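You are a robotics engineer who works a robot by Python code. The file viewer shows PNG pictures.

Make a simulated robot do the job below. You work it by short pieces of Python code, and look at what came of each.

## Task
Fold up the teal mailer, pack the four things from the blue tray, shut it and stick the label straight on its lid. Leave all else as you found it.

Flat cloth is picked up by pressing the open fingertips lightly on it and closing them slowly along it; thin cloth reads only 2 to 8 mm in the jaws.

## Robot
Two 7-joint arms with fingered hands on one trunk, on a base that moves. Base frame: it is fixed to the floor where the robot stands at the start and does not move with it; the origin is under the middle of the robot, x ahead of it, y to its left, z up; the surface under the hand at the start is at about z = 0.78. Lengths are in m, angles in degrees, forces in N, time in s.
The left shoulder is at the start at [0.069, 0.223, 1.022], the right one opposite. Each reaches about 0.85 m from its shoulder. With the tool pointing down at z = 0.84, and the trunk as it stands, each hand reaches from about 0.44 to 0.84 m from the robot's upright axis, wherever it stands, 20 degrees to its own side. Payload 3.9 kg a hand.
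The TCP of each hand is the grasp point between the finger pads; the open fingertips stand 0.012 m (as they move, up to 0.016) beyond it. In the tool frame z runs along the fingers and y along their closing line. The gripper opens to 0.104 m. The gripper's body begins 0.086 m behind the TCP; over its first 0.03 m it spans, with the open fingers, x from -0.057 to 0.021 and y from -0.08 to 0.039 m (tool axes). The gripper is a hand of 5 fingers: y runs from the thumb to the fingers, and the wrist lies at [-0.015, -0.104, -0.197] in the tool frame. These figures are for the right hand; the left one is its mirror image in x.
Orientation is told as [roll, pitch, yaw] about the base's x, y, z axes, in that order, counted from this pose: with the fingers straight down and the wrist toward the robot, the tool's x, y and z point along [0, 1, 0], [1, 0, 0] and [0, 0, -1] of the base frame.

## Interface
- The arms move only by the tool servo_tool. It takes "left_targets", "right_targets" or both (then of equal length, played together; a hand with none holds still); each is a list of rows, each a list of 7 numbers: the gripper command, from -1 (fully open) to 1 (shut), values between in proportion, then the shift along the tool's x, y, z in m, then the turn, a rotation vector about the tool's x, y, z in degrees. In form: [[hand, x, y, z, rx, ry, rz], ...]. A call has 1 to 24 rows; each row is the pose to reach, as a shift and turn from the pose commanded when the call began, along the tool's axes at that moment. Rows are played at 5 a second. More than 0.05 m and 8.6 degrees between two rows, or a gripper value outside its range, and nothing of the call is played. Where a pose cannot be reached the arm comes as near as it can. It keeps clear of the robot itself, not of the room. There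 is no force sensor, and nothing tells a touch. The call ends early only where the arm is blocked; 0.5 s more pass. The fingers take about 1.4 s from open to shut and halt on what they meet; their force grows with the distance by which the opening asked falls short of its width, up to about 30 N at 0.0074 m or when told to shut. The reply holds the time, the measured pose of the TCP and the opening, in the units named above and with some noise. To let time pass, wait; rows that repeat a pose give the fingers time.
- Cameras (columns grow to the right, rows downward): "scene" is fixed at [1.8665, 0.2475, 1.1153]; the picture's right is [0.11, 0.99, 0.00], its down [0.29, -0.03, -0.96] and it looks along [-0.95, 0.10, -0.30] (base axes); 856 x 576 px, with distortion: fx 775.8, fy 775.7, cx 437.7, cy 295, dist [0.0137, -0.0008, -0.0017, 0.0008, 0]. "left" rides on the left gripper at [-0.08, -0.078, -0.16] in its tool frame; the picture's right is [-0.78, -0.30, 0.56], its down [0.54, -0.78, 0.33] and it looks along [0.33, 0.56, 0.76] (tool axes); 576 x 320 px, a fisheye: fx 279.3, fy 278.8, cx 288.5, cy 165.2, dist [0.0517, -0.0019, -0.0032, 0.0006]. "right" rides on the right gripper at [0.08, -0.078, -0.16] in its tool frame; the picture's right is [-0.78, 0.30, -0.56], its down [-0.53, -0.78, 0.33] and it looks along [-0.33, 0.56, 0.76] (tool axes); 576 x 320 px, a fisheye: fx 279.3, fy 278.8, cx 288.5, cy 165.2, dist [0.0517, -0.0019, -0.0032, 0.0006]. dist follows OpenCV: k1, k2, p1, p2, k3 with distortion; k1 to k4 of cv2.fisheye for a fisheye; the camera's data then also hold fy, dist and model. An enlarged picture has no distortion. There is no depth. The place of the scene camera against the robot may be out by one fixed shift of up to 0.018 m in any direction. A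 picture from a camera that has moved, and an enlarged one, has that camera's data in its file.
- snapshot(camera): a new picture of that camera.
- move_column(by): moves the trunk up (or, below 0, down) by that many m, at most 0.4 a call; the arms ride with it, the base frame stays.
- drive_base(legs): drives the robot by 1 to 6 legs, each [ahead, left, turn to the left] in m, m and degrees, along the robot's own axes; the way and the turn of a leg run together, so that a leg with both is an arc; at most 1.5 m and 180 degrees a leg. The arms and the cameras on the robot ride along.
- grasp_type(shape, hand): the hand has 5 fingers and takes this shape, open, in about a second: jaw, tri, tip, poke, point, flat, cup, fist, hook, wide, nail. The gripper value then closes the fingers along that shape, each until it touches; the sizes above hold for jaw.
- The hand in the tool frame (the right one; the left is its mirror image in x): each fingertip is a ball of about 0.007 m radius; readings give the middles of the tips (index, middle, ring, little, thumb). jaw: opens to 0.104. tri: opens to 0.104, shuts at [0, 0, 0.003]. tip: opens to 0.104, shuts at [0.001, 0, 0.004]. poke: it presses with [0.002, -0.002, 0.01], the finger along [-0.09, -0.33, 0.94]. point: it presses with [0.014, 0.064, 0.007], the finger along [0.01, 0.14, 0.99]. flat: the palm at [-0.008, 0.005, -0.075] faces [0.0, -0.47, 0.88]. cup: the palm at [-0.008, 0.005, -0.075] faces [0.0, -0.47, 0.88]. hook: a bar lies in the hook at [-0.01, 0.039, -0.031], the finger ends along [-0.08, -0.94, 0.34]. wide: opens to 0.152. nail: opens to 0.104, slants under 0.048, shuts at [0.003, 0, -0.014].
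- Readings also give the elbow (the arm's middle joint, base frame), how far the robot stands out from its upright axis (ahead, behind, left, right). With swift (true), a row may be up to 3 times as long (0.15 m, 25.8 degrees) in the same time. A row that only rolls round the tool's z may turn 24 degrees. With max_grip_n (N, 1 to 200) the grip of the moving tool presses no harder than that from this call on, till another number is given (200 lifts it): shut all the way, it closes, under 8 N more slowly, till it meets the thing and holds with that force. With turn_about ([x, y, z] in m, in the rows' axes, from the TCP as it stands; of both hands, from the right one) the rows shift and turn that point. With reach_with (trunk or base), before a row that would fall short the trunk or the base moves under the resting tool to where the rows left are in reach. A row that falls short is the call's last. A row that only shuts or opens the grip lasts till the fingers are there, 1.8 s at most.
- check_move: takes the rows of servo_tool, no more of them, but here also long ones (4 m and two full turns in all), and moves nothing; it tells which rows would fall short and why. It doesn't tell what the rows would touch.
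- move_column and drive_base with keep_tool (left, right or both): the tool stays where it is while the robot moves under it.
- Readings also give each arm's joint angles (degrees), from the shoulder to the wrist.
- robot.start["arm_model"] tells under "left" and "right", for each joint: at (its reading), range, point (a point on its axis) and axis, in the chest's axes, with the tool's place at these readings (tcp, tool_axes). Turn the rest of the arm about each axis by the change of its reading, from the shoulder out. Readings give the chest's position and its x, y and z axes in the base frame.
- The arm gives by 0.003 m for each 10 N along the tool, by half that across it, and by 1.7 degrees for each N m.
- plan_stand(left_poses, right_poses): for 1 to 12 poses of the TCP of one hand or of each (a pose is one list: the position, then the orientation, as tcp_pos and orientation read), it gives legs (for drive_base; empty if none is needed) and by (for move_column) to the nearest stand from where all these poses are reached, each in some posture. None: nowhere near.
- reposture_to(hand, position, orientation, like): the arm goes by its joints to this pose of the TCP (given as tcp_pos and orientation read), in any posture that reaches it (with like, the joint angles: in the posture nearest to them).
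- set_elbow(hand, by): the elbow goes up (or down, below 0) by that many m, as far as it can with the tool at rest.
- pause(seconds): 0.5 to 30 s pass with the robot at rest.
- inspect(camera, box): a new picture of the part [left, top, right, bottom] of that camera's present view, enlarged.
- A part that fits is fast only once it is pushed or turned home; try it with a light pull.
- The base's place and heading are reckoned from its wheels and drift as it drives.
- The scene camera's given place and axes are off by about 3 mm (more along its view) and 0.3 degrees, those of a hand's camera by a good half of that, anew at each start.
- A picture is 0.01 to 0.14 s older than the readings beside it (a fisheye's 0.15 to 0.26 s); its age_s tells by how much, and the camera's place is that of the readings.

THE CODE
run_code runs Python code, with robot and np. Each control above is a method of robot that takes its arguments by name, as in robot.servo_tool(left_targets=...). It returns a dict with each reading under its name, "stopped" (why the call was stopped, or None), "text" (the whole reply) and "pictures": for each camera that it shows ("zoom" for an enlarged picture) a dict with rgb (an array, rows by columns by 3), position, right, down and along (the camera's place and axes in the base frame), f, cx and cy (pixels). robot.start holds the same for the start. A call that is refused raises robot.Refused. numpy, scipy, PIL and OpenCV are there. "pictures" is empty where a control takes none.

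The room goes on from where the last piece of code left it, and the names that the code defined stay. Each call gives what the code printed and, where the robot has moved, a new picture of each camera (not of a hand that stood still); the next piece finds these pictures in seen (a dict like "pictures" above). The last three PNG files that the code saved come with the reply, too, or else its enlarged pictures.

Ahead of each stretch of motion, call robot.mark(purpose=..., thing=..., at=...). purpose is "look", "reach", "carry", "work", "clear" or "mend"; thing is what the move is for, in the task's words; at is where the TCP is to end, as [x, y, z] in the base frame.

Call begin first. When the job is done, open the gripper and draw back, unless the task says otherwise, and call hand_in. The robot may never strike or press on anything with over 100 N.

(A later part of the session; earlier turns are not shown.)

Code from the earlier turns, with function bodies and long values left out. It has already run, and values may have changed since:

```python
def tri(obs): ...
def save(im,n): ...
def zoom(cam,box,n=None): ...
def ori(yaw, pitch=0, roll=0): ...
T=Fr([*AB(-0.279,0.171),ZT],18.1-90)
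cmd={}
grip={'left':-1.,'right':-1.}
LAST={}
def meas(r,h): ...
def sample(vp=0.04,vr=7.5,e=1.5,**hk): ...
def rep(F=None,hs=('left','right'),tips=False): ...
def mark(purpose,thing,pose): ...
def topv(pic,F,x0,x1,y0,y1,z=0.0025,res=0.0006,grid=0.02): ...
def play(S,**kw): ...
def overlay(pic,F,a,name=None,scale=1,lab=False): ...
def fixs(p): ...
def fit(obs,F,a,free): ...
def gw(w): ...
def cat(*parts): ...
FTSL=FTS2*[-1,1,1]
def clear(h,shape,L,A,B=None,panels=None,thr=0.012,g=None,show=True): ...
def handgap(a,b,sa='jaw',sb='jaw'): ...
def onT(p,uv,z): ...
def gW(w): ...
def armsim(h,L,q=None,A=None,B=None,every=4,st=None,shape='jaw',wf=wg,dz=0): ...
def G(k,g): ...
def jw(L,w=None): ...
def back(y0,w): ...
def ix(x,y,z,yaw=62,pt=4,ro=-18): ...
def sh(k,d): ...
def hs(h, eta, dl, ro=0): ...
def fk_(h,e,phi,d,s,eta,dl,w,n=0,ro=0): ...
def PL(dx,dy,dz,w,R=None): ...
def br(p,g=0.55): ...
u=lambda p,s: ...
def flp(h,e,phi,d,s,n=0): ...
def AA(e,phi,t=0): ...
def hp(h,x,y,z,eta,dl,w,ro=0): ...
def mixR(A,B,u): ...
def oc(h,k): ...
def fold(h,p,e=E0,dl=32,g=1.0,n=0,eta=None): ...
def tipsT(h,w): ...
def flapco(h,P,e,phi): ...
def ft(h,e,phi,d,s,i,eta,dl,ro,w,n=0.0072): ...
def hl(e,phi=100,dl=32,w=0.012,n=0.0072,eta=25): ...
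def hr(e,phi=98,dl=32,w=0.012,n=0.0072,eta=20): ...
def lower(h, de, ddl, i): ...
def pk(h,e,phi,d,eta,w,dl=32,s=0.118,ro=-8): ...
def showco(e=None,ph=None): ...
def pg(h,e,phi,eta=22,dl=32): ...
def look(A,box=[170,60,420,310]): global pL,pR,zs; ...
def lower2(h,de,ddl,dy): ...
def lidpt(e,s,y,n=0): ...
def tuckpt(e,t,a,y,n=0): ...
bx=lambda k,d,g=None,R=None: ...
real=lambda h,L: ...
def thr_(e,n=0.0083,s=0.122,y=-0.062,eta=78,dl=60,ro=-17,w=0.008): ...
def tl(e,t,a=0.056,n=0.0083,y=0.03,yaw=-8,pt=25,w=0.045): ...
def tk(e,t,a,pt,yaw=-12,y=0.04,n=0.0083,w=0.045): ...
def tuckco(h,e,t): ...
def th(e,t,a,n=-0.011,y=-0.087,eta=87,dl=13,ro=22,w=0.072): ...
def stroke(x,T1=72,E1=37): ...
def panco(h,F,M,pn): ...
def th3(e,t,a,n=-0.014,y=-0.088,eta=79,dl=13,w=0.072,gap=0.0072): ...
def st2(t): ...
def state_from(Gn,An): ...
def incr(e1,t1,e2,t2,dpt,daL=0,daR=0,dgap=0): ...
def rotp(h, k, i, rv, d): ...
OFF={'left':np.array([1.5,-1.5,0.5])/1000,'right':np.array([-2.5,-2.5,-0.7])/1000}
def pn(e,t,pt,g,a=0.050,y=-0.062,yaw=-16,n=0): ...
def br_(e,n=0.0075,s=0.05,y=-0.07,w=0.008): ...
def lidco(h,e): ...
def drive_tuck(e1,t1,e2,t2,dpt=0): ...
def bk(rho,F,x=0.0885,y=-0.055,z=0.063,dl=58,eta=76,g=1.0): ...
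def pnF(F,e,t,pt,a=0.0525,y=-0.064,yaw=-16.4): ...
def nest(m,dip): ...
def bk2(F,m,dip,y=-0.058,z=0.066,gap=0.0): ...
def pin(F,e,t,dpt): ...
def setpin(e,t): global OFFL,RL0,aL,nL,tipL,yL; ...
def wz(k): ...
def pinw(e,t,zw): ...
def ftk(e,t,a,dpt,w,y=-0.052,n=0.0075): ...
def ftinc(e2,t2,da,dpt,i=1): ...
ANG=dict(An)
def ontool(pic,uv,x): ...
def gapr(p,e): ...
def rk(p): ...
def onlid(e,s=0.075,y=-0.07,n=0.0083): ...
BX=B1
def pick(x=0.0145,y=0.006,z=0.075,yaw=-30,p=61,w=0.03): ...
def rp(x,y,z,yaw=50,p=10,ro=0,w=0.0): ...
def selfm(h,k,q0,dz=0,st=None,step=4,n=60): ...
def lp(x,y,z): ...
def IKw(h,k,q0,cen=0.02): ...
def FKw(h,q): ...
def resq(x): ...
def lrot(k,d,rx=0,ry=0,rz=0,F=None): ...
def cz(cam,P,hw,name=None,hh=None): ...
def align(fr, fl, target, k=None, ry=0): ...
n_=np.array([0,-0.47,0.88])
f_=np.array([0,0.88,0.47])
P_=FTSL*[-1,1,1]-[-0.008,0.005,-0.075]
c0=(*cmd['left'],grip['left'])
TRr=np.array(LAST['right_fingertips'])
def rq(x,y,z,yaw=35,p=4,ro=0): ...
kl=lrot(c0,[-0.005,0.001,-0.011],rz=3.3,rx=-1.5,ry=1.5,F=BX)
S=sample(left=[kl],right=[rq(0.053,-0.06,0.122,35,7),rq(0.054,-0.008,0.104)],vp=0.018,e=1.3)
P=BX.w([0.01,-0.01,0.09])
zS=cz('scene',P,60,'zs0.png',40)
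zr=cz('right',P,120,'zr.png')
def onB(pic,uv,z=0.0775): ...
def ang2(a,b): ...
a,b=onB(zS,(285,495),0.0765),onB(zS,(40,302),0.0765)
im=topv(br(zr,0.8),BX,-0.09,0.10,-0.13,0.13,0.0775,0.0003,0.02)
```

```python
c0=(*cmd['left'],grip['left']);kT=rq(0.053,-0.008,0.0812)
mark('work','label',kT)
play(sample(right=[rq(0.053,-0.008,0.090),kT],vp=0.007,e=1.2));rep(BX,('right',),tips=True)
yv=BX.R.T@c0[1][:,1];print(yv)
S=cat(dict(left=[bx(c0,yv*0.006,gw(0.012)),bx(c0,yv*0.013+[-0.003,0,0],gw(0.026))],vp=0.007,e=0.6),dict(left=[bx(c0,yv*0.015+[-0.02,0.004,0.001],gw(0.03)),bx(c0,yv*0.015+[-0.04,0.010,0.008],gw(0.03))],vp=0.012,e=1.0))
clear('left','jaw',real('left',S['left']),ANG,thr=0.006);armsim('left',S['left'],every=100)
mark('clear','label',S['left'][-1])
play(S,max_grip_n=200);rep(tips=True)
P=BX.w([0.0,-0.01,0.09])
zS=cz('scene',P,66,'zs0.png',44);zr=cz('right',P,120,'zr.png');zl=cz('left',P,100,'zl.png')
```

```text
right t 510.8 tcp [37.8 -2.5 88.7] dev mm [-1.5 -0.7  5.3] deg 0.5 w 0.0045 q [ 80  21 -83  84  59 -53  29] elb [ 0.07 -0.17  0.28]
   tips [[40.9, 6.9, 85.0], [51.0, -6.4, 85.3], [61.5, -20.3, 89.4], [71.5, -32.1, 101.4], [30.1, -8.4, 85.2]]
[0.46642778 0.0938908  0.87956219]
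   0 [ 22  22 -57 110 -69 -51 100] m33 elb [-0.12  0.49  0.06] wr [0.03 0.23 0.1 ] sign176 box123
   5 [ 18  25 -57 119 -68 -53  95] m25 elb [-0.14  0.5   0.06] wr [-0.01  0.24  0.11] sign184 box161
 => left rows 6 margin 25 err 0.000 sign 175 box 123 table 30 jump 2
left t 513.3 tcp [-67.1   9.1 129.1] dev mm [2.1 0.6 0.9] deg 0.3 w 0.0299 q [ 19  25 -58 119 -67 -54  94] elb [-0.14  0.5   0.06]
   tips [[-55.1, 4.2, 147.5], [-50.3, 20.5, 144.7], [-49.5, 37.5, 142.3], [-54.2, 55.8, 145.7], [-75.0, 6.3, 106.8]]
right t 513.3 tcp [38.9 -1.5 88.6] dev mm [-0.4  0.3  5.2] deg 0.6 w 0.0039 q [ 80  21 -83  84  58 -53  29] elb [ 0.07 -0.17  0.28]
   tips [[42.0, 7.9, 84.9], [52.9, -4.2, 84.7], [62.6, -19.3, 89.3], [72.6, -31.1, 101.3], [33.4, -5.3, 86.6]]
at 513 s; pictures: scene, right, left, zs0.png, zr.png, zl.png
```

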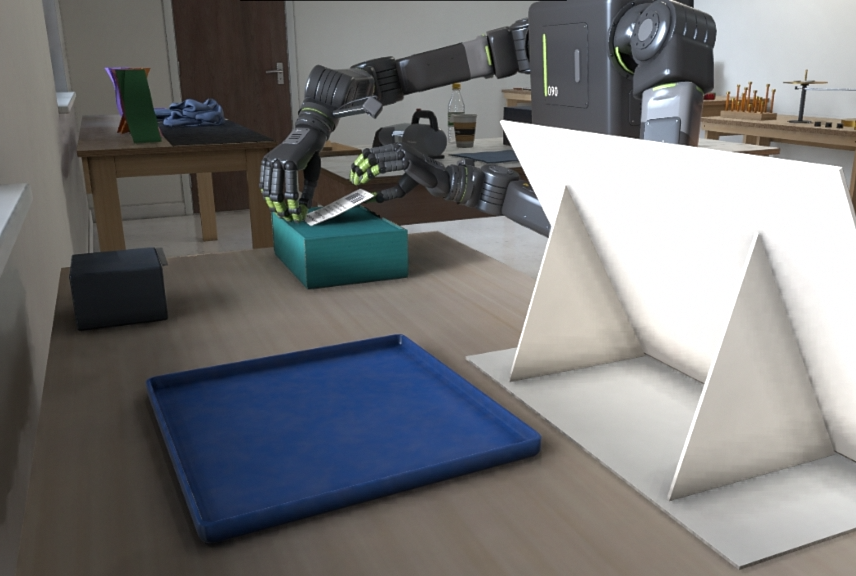

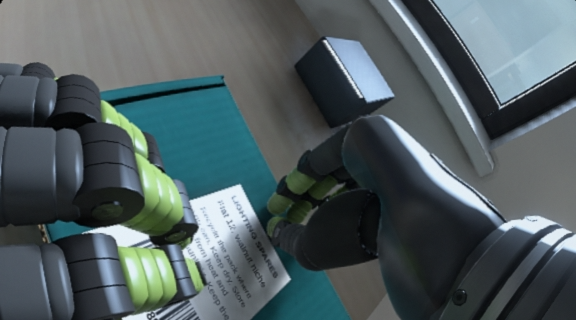

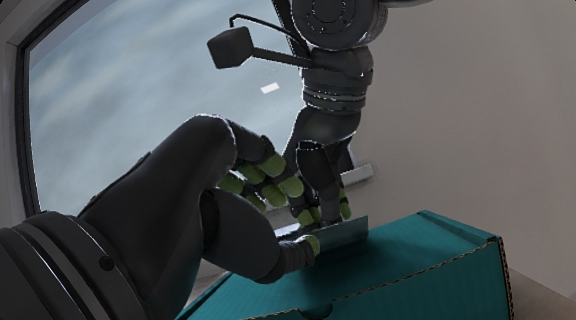

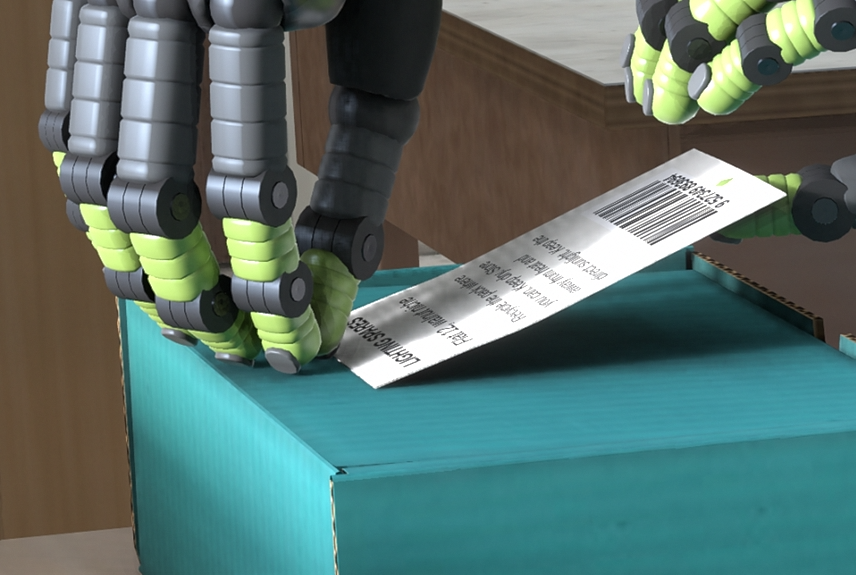

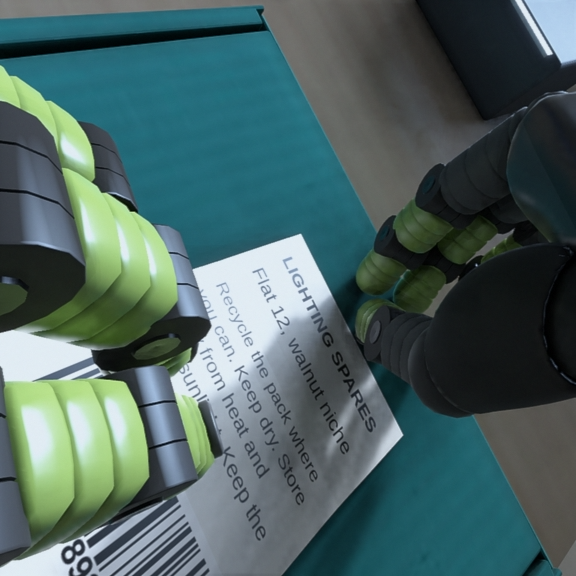

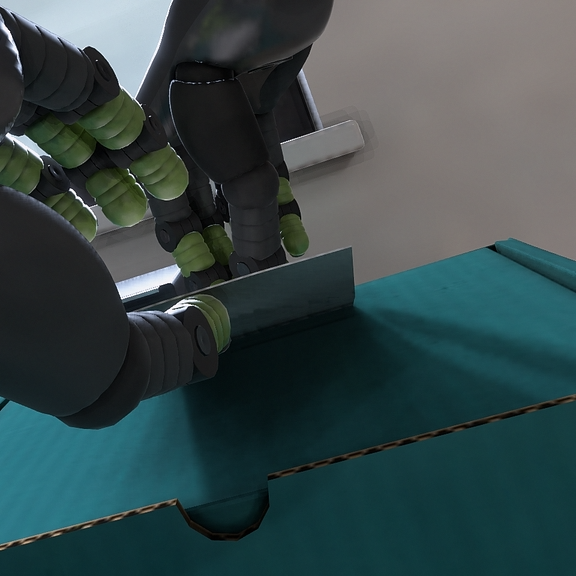

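```python
p,R=meas(LAST,'left');th=p+R@np.array(LAST['left_fingertips'][4])
z1=cz('scene',th,27,None,18);z2=cz('left',th,30);z3=cz('scene',BX.w([0.02,-0.005,0.08]),36,None,24)
save(z1['rgb'],'a.png');save(br(z2,0.5)['rgb'],'b.png');save(z3['rgb'],'c.png')
```

```text
at 513 s; pictures: a.png, b.png, c.png
```

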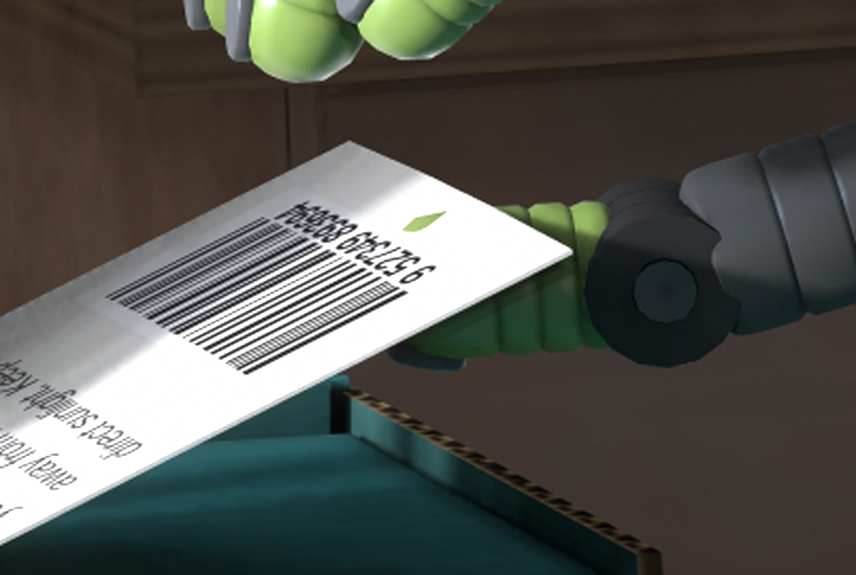

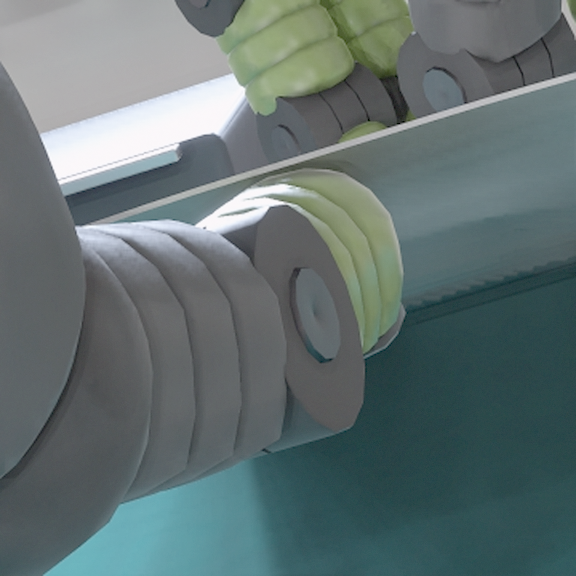

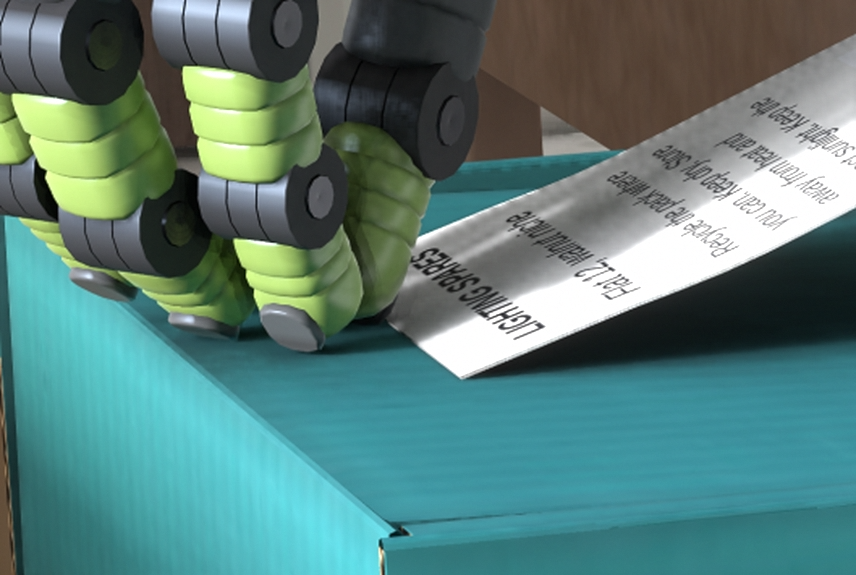

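```python
zs=fixs(zoom('scene',[240,170,450,310]));overlay(br(zs,0.7),BX.sub(-0.02,0,0),ANG,'s.png',1.5)
pL=robot.snapshot(camera='left')['pictures']['left'];pR=robot.snapshot(camera='right')['pictures']['right']
zl2=zoom('left',[380,180,560,320]);overlay(br(zl2,0.5),BX.sub(-0.02,0,0),ANG,'zl2.png',1.5)
C={}
for nm,ob in (('fr',[(zr,(403,435)),(zl,(355,305))]),('fl',[(zS,(375,388)),(zr,(302,234))]),('nr',[(zl,(353,248)),(zS,(696,149))]),
   ('lid back right',[(zl,(494,247)),(zr,(540,572))]),('lid back left',[(zr,(266,28)),(zS,(341,470))])):
    X,res=tri(ob);C[nm]=X;print(nm,(BX.l(X)*1000).round(1),res)
im=topv(br(zr,0.8),BX,-0.10,0.09,-0.13,0.13,0.0775,0.0003,0.02);save(im,'top.png')
```

```text
fr [ 27.4 -43.9  76.1] [0.0001, 0.0001]
fl [29.1 33.4 76.4] [0.001, 0.001]
nr [-82.5 -39.7 115.8] [0.0003, 0.0003]
lid back right [  48.  -109.5   78.2] [0.0016, 0.0016]
lid back left [ 61.6 116.4  76.3] [0.0007, 0.0007]
at 513 s; pictures: s.png, zl2.png, top.png
```

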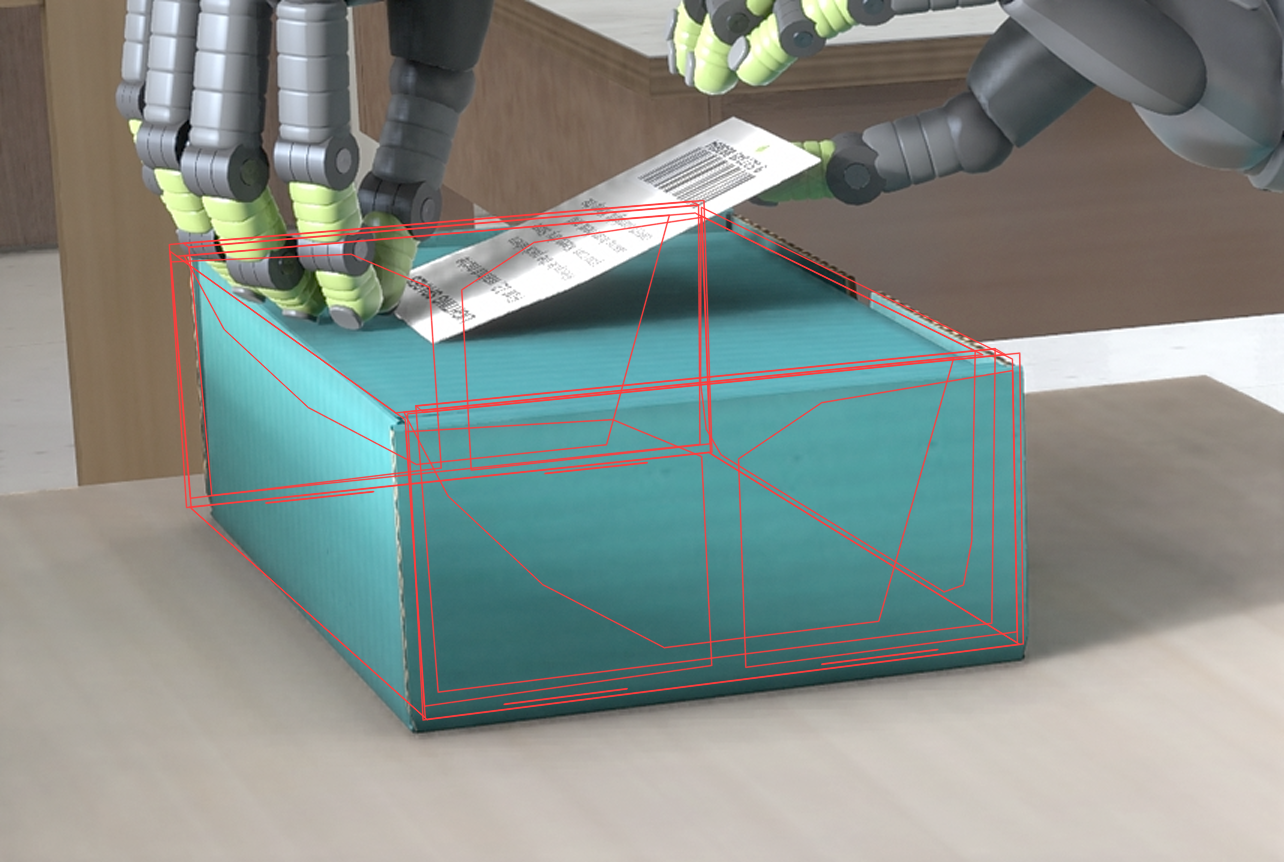

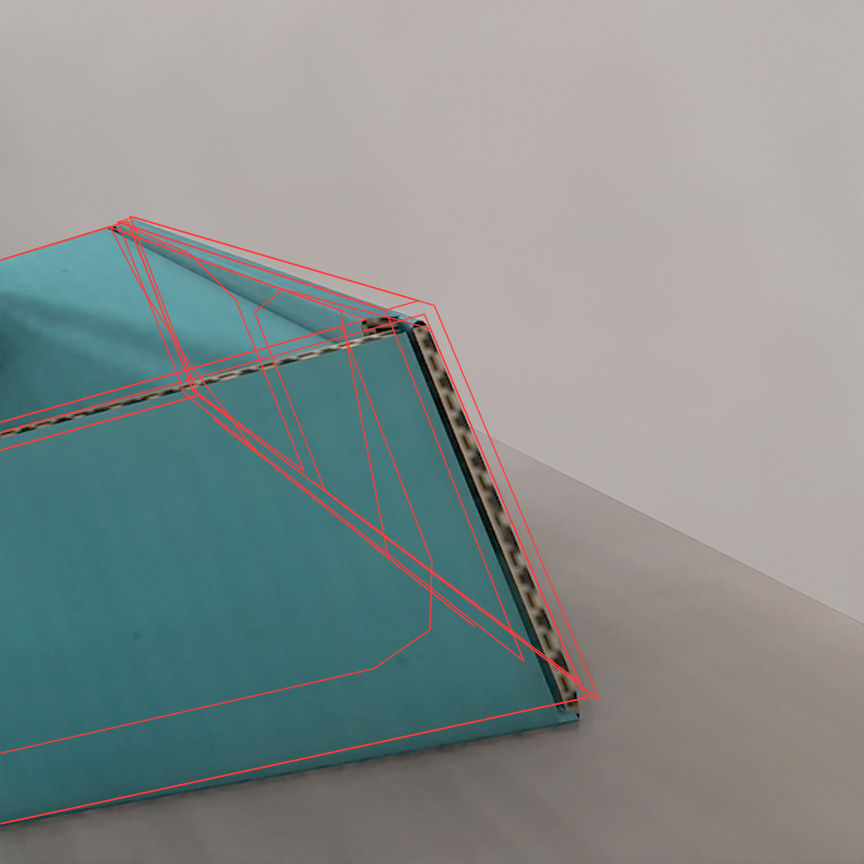

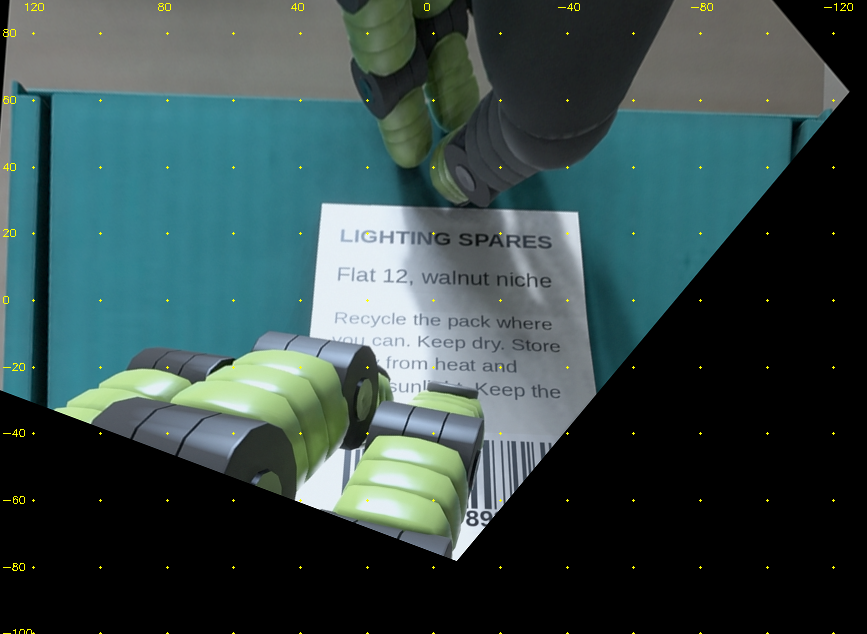

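```python
obs=[(zs,u((414,731),1.5),'sl',0),(zs,u((1025,657),1.5),'sl',3),(zs,u((1022,365),1.5),'sl',2),(zs,u((212,516),1.5),'sr',3),(zs,u((392,422),1.5),'sl',1),(zl2,u((574,718),1.5),'sr',0),(zl2,u((420,322),1.5),'sr',1),(zl2,u((131,220),1.5),'sr',2),(zr,(263,8),'sl',1)]
B0=BX;BX,_=fit(obs,BX,ANG,['x','y','yaw']);print({k:(BX.l(v)*1000).round(1).tolist() for k,v in C.items()})
c0=(*cmd['left'],grip['left']);cR=(*cmd['right'],grip['right']);rep(tips=True)
yv=BX.R.T@c0[1][:,1]
kl=bx(c0,np.array([0.007,0,-0.013])-yv*0.004,gw(0.022))
kr=rq(0.055,-0.014,0.106,65,4)
S=cat(dict(right=[bx(cR,[0.001,0,0.018])],vp=0.01,e=0.6),dict(right=[kr],left=[kl],vp=0.004,e=1.2));print(len(S['left']))
print([handgap(a,b) for a,b in zip(S['left'],S['right'])][-2:],handgap(kl,rq(0.052,-0.014,0.083,65,4)));clear('left','jaw',real('left',[kl]),ANG,thr=0.012);armsim('left',S['left'],every=100);armsim('right',S['right'],every=100)
```

```text
fit {'x': -20.9, 'y': 5.9, 'yaw': -2.1} -> {} T [0.2564 0.1783] 0.3 res [-0.2 -1.7 -0.2 -1.  -0.3 -1.2 -1.3 -2.5  1.2 -1.2 -0.6  1.9 -1.4  0.8
 -1.3 -0.1 -0.1  2.6]
{'fr': [50.1, -48.0, 76.1], 'fl': [49.1, 29.4, 76.4], 'nr': [-59.8, -47.7, 115.8], 'lid back right': [73.1, -112.8, 78.2], 'lid back left': [78.5, 113.4, 76.3]}
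left t 513.3 tcp [-46.3   1.6 129.1] dev mm [2.  0.6 0.9] deg 0.3 w 0.0299 q [ 19  25 -58 119 -67 -54  94] elb [-0.14  0.5   0.06]
   tips [[-34.0, -2.9, 147.5], [-29.9, 13.6, 144.7], [-29.7, 30.5, 142.3], [-35.0, 48.7, 145.7], [-54.0, -1.5, 106.8]]
right t 513.3 tcp [60.1 -5.2 88.6] dev mm [-0.4  0.3  5.2] deg 0.6 w 0.0039 q [ 80  21 -83  84  58 -53  29] elb [ 0.07 -0.17  0.28]
   tips [[62.8, 4.3, 84.9], [74.2, -7.4, 84.7], [84.4, -22.1, 89.3], [94.9, -33.5, 101.3], [54.7, -9.2, 86.6]]
9
[(55, 'fing', 'thumb'), (55, 'fing', 'thumb')] (52, 'fing', 'thumb')
  0 ['f-thumb 6', 'lid-thumb 7', 'tuck-thumb 7']
   0 [ 19  25 -58 119 -68 -54  95] m25 elb [-0.14  0.51  0.06] wr [-0.01  0.24  0.11] sign180 box143
   8 [ 17  24 -57 115 -71 -52  98] m28 elb [-0.15  0.5   0.06] wr [-0.    0.24  0.1 ] sign186 box135
 => left rows 9 margin 25 err 0.000 sign 180 box 135 table 40 jump 0
   0 [ 81  21 -83  83  59 -54  29] m43 elb [ 0.07 -0.16  0.28] wr [0.23 0.09 0.28] sign442 box157
   8 [ 80  23 -77  78  86 -55 -16] m45 elb [ 0.06 -0.18  0.28] wr [0.26 0.05 0.3 ] sign466 box173
 => right rows 9 margin 43 err 0.000 sign 442 box 157 table 230 jump 7
at 513 s; pictures: none, as the robot has not moved
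```

```python
kr=rq(0.051,-0.011,0.103,37,4)
S=cat(dict(right=[bx(cR,[-0.002,0,0.017])],vp=0.01,e=0.6),dict(right=[kr],left=[kl],vp=0.005,e=1.2));print(len(S['left']),handgap(kl,rq(0.051,-0.011,0.083,37,4)))
mark('mend','label',kl)
play(S);rep(tips=True)
P=BX.w([0.0,-0.01,0.09])
zS=cz('scene',P,66,'zs0.png',44);zr=cz('right',P,120,'zr.png');zl=cz('left',P,100,'zl.png')
```

```text
7 (25, 'fing', 'thumb')
left t 516.1 tcp [-42.8   1.8 111.9] dev mm [0.3 1.3 0.2] deg 0.4 w 0.0224 q [ 18  25 -58 116 -71 -53  98] elb [-0.14  0.51  0.06]
   tips [[-31.7, -2.3, 127.9], [-28.3, 12.6, 123.4], [-27.1, 29.2, 122.1], [-34.3, 47.0, 125.7], [-49.3, -0.9, 93.1]]
right t 516.1 tcp [ 35.8  -7.7 106.1] dev mm [-1.5 -2.5  0.9] deg 0.3 w 0.0024 q [ 81  24 -82  91  57 -57  34] elb [ 0.06 -0.18  0.29]
   tips [[38.5, 1.8, 102.4], [49.8, -10.0, 102.2], [60.0, -24.7, 106.9], [70.5, -36.0, 118.9], [27.7, -13.9, 102.5]]
at 516 s; pictures: scene, right, left, zs0.png, zr.png, zl.png
```

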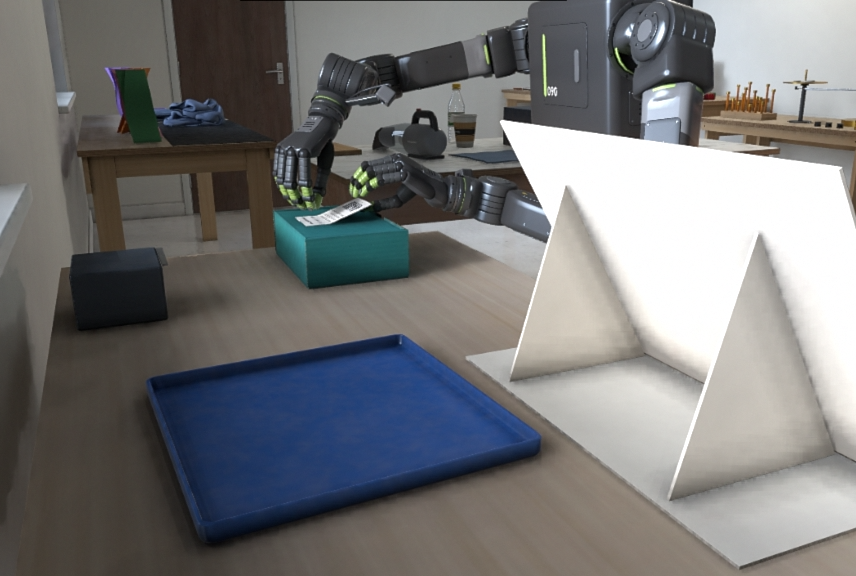

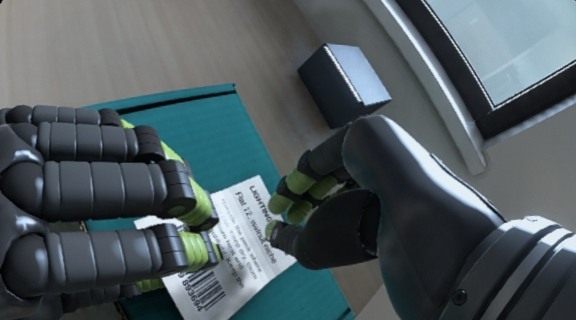

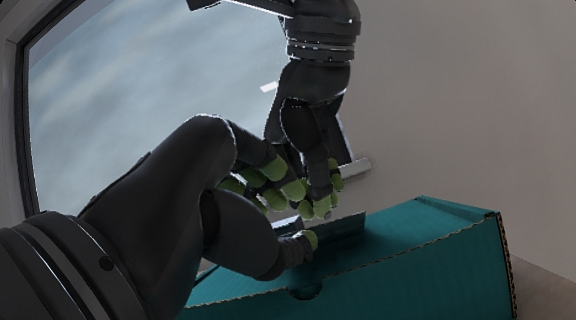

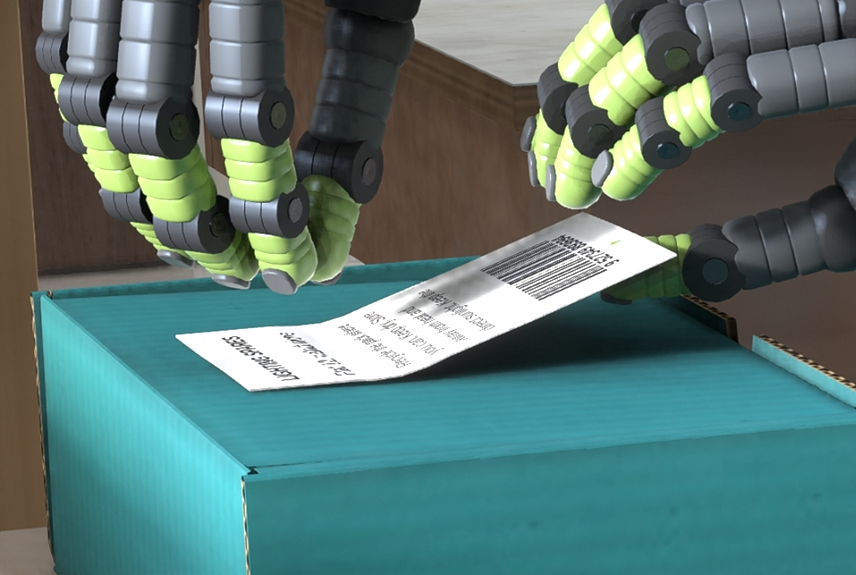

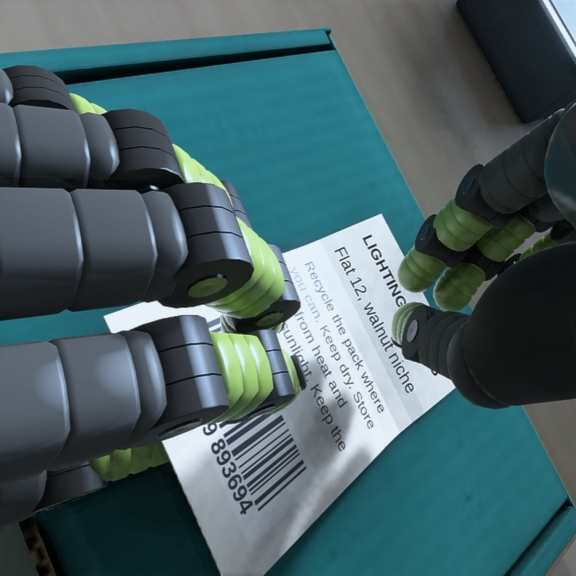

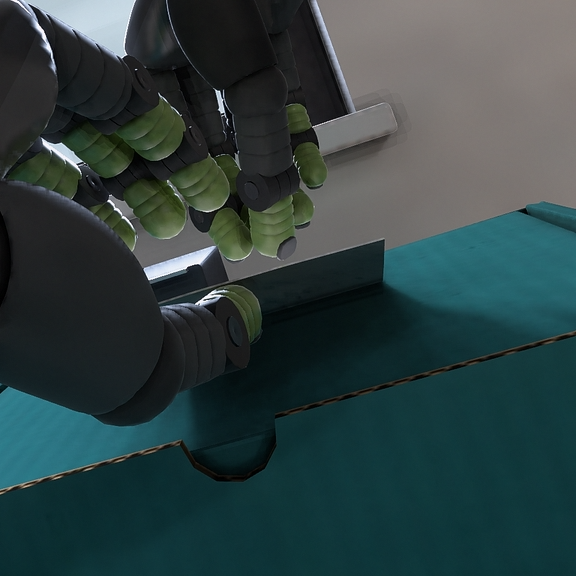

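```python
C={}
for nm,ob in (('fl',[(zS,(248,391)),(zr,(381,214))]),('nr',[(zl,(384,239)),(zS,(583,212))]),('nl',[(zS,(677,256)),(zr,(104,316))]),('kink l',[(zS,(400,377)),(zr,(297,247))]),('lid back left',[(zr,(333,48)),(zS,(252,470))])):
    X,res=tri(ob);C[nm]=X;print(nm,(BX.l(X)*1000).round(1),res)
a,b=onB(zS,(248,391),0.0762),onB(zS,(176,335),0.0762);print('far edge (scene)',a.round(4),b.round(4),ang2(b,a)-90)
a,b=onB(zS,(252,470),0.0765),onB(zS,(50,295),0.0765);print('lid back edge (scene)',a.round(4),b.round(4),ang2(b,a)-90)
im=topv(br(zr,0.8),BX,-0.09,0.10,-0.13,0.13,0.0765,0.0003,0.02);save(im,'top.png')
z3=cz('scene',BX.w([0.02,0.02,0.08]),30,None,20);save(z3['rgb'],'c.png')
```

```text
fl [58.1 30.8 76.6] [0.0007, 0.0007]
nr [-52.8 -46.5 100.3] [0.0007, 0.0007]
nl [-53.   29.4 100.9] [0.0003, 0.0003]
kink l [18.4 30.8 75.9] [0.0011, 0.0011]
lid back left [ 77.8 112.3  76.1] [0.0008, 0.0008]
far edge (scene) [0.0575 0.0307 0.0762] [ 0.0575 -0.0434  0.0762] 0.0
lid back edge (scene) [0.078  0.1159 0.0765] [ 0.0761 -0.1077  0.0765] -0.5
at 516 s; pictures: top.png, c.png
```

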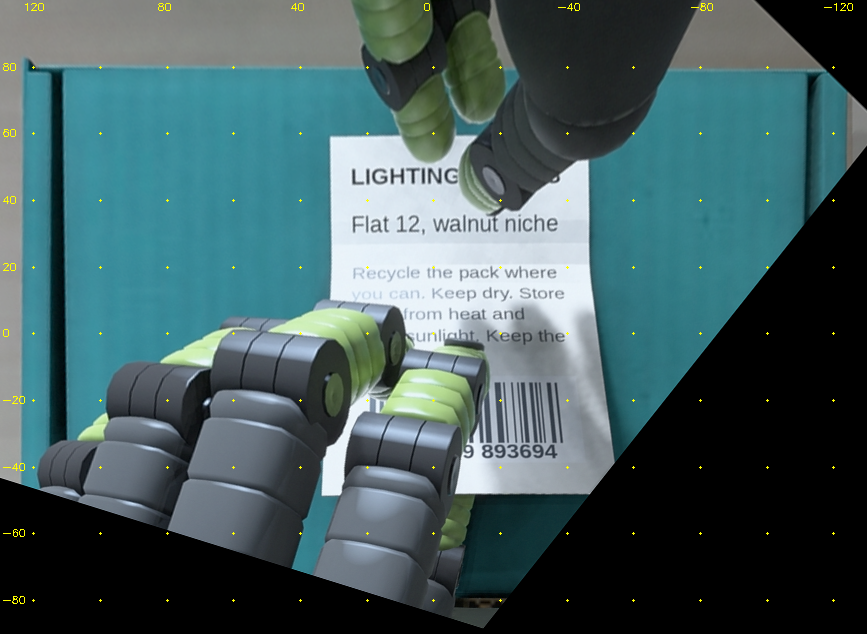

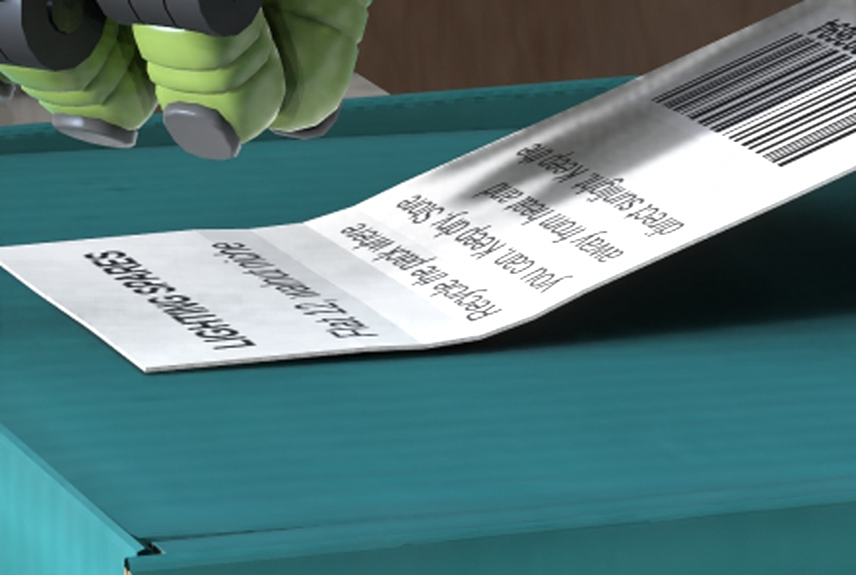

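```python
OFF['right']=np.array([-0.0012,-0.0025,0.0009]);TRr=np.array(LAST['right_fingertips'])
kT=rq(0.050,-0.010,0.0805,37,4)
mark('work','label',kT)
play(sample(right=[rq(0.050,-0.010,0.089,37,4),kT],vp=0.007,e=1.2));rep(BX,('right',),tips=True)
c0=(*cmd['left'],grip['left'])
mark('clear','label',bx(c0,[-0.04,0,0]))
play(sample(left=[bx(c0,[-0.006,0,-0.0015])],vp=0.002,e=1.0));rep(tips=True)
P=BX.w([0.0,-0.01,0.09])
zS=cz('scene',P,66,'zs0.png',44);zr=cz('right',P,120,'zr.png')
p,R=meas(LAST,'left');th=p+R@np.array(LAST['left_fingertips'][4]);z1=cz('scene',th,27,'a.png',18)
```

```text
right t 517.6 tcp [36.  -7.3 89.5] dev mm [-1.2 -2.1  6. ] deg 0.6 w 0.0028 q [ 80  24 -83  90  55 -55  34] elb [ 0.06 -0.18  0.27]
   tips [[38.7, 2.2, 85.8], [50.0, -9.5, 85.6], [60.3, -24.2, 90.2], [70.7, -35.6, 102.2], [30.3, -13.7, 85.7]]
left t 519.8 tcp [-49.   -0.4 108.3] dev mm [ 0.2 -0.9 -1.9] deg 0.4 w 0.023 q [ 18  25 -58 116 -72 -53  98] elb [-0.14  0.51  0.06]
   tips [[-37.9, -4.5, 124.3], [-34.5, 10.4, 119.8], [-33.3, 27.0, 118.6], [-40.5, 44.8, 122.2], [-55.3, -2.5, 90.6]]
right t 519.8 tcp [35.8 -7.1 89.4] dev mm [-1.4 -1.9  5.9] deg 0.6 w 0.0025 q [ 80  24 -83  90  55 -55  34] elb [ 0.06 -0.18  0.27]
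   tips [[38.5, 2.4, 85.7], [49.8, -9.3, 85.5], [60.0, -24.0, 90.1], [70.5, -35.4, 102.1], [28.9, -12.2, 86.0]]
at 520 s; pictures: scene, right, left, zs0.png, zr.png, a.png
```

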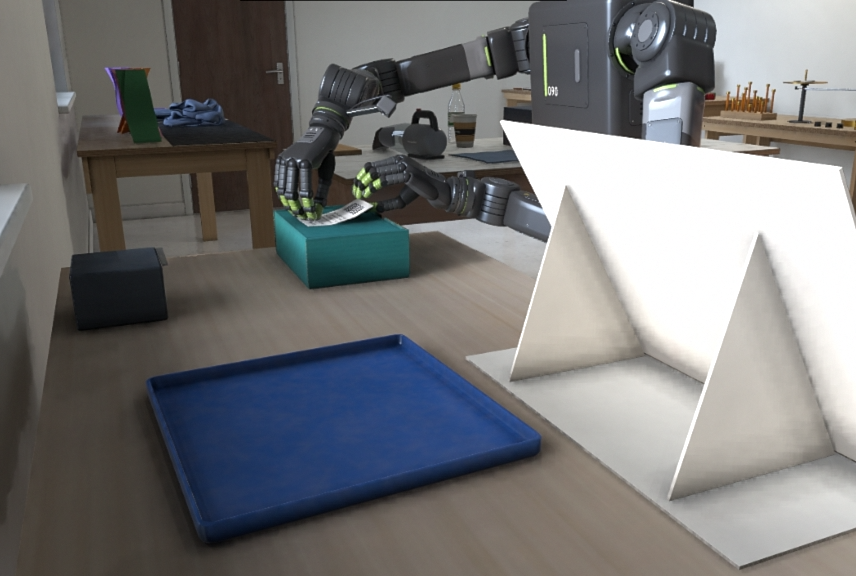

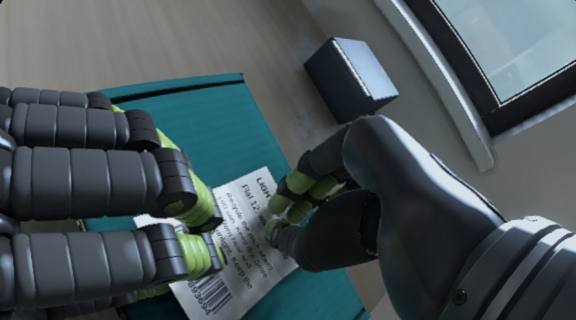

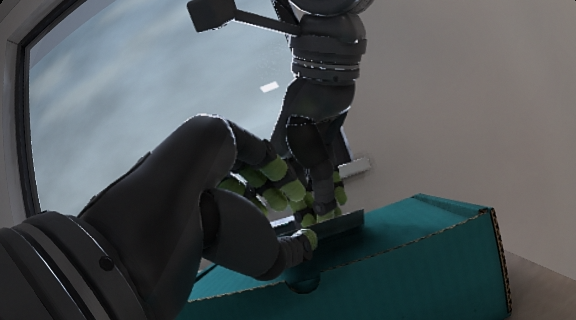

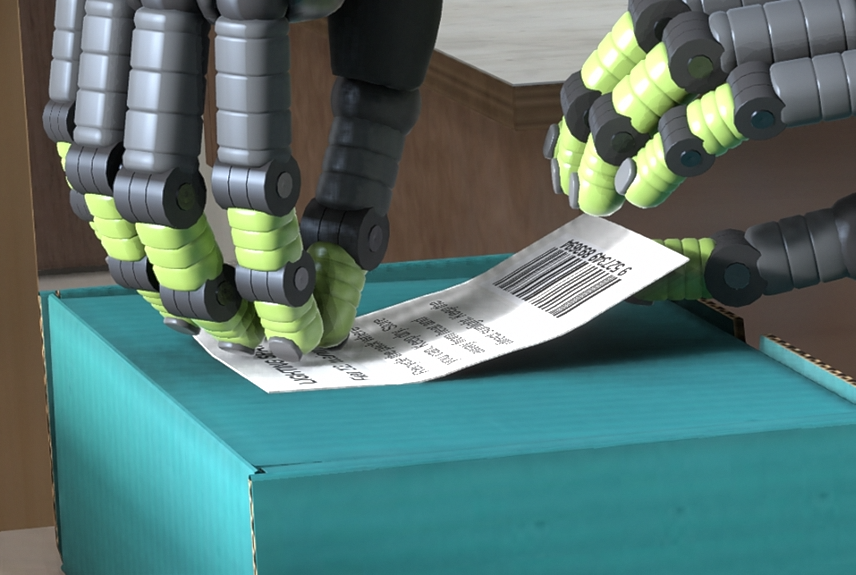

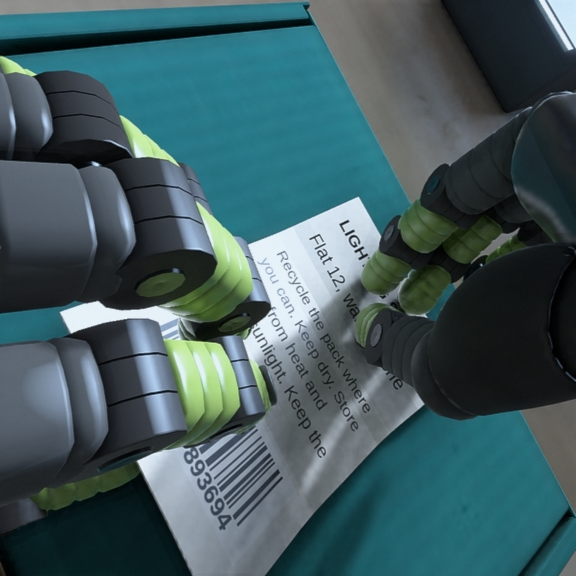

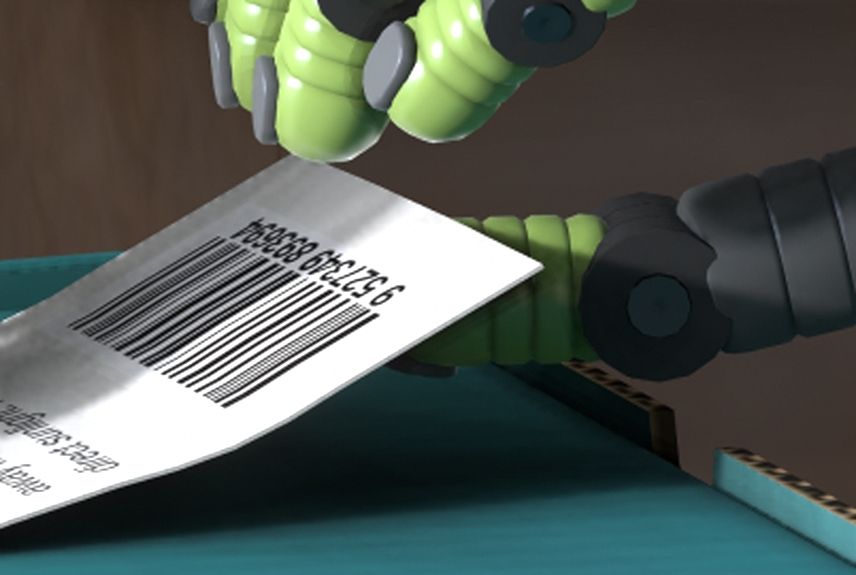

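```python
z3=cz('scene',BX.w([0.03,0.0,0.08]),30,None,20);save(z3['rgb'],'c.png')
zr2=cz('right',BX.w([0.03,-0.008,0.078]),60);save(br(zr2,0.7)['rgb'],'d.png')
C={}
for nm,ob in (('fl',[(zS,(267,392)),(zr,(358,197))]),('nl',[(zS,(689,260)),(zr,(60,310))]),('lid back left',[(zr,(312,23)),(zS,(259,470))])):
    X,res=tri(ob);C[nm]=X;print(nm,(BX.l(X)*1000).round(1),res)
im=topv(br(zr,0.8),BX,-0.09,0.10,-0.13,0.13,0.0765,0.0003,0.02);save(im,'top.png')
```

```text
fl [54.1 34.2 76.6] [0.0005, 0.0005]
nl [-56.3  29.9  99.7] [0.0001, 0.0001]
lid back left [ 76.4 113.6  76.2] [0.0007, 0.0007]
at 520 s; pictures: c.png, d.png, top.png
```

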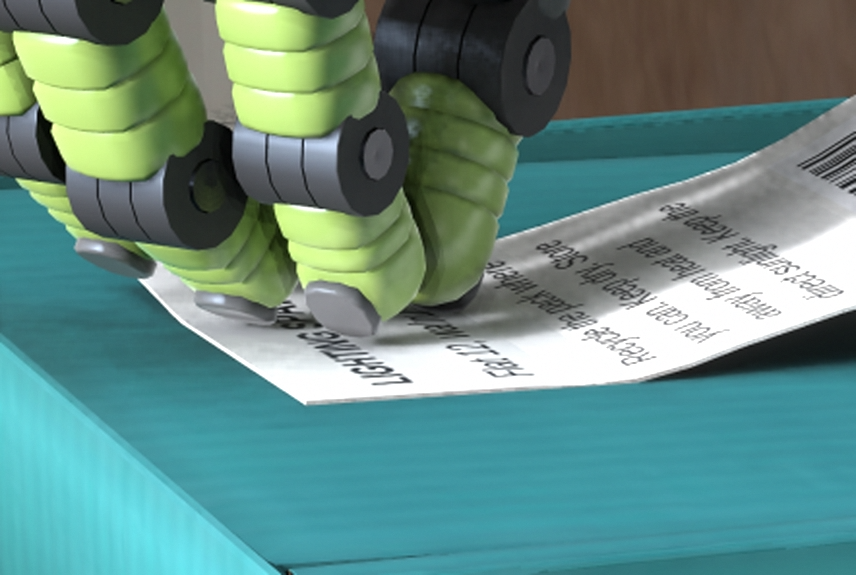

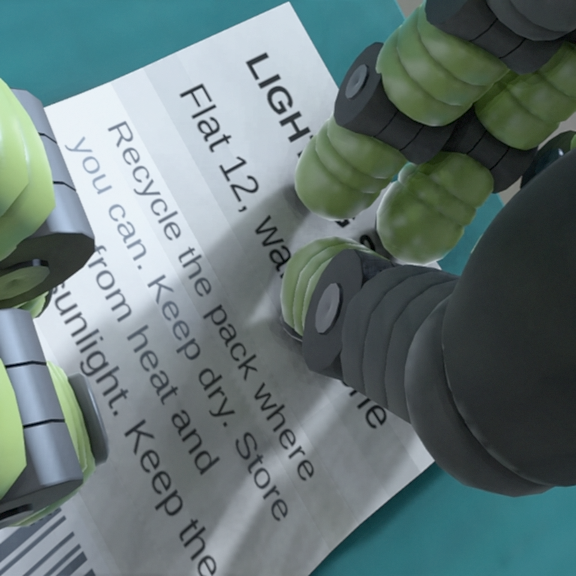

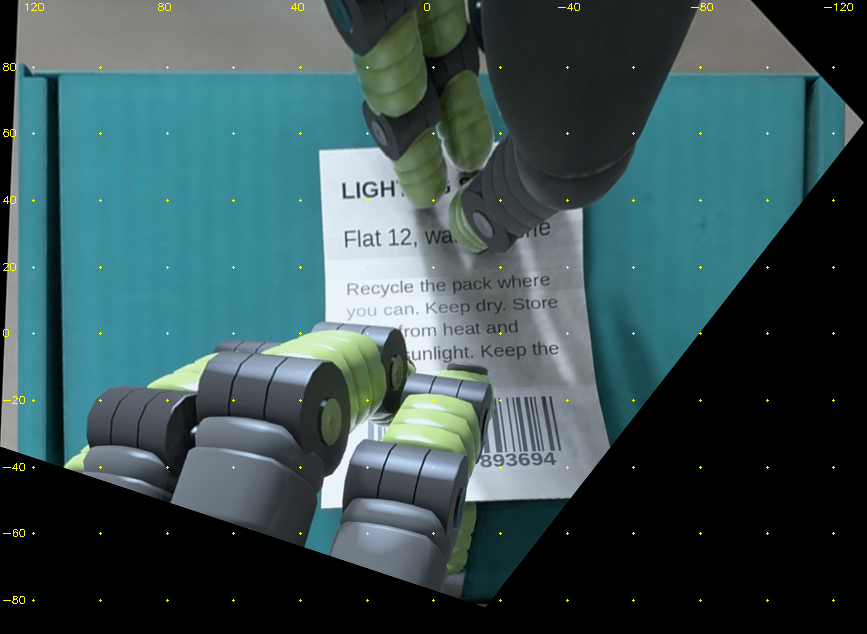

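```python
cR=(*cmd['right'],grip['right']);k=bx(cR,[0,0,0.02])
mark('mend','label',k)
play(sample(right=[k],vp=0.008,e=1.0));rep(tips=True)
P=BX.w([0.0,-0.01,0.09])
zS=cz('scene',P,66,'zs0.png',44);zr=cz('right',P,120)
im=topv(br(zr,0.8),BX,-0.09,0.10,-0.13,0.13,0.0765,0.0003,0.02);save(im,'top.png')
z3=cz('scene',BX.w([0.03,0.0,0.08]),30,None,20);save(z3['rgb'],'c.png')
```

```text
left t 520.8 tcp [-48.9  -0.7 108. ] dev mm [ 0.3 -1.2 -2.2] deg 0.4 w 0.023 q [ 17  25 -58 116 -72 -53  98] elb [-0.15  0.51  0.06]
   tips [[-37.8, -4.8, 124.0], [-34.3, 10.0, 119.5], [-33.1, 26.6, 118.2], [-40.3, 44.5, 121.8], [-55.2, -2.8, 90.3]]
right t 520.8 tcp [ 35.4  -8.8 103.6] dev mm [-1.8 -3.6  0.1] deg 0.5 w 0.0047 q [ 82  24 -83  91  57 -56  34] elb [ 0.06 -0.18  0.29]
   tips [[38.1, 0.7, 99.9], [49.4, -11.0, 99.6], [59.7, -25.7, 104.3], [70.1, -37.1, 116.3], [28.4, -14.4, 100.2]]
at 521 s; pictures: scene, right, zs0.png, top.png, c.png
```

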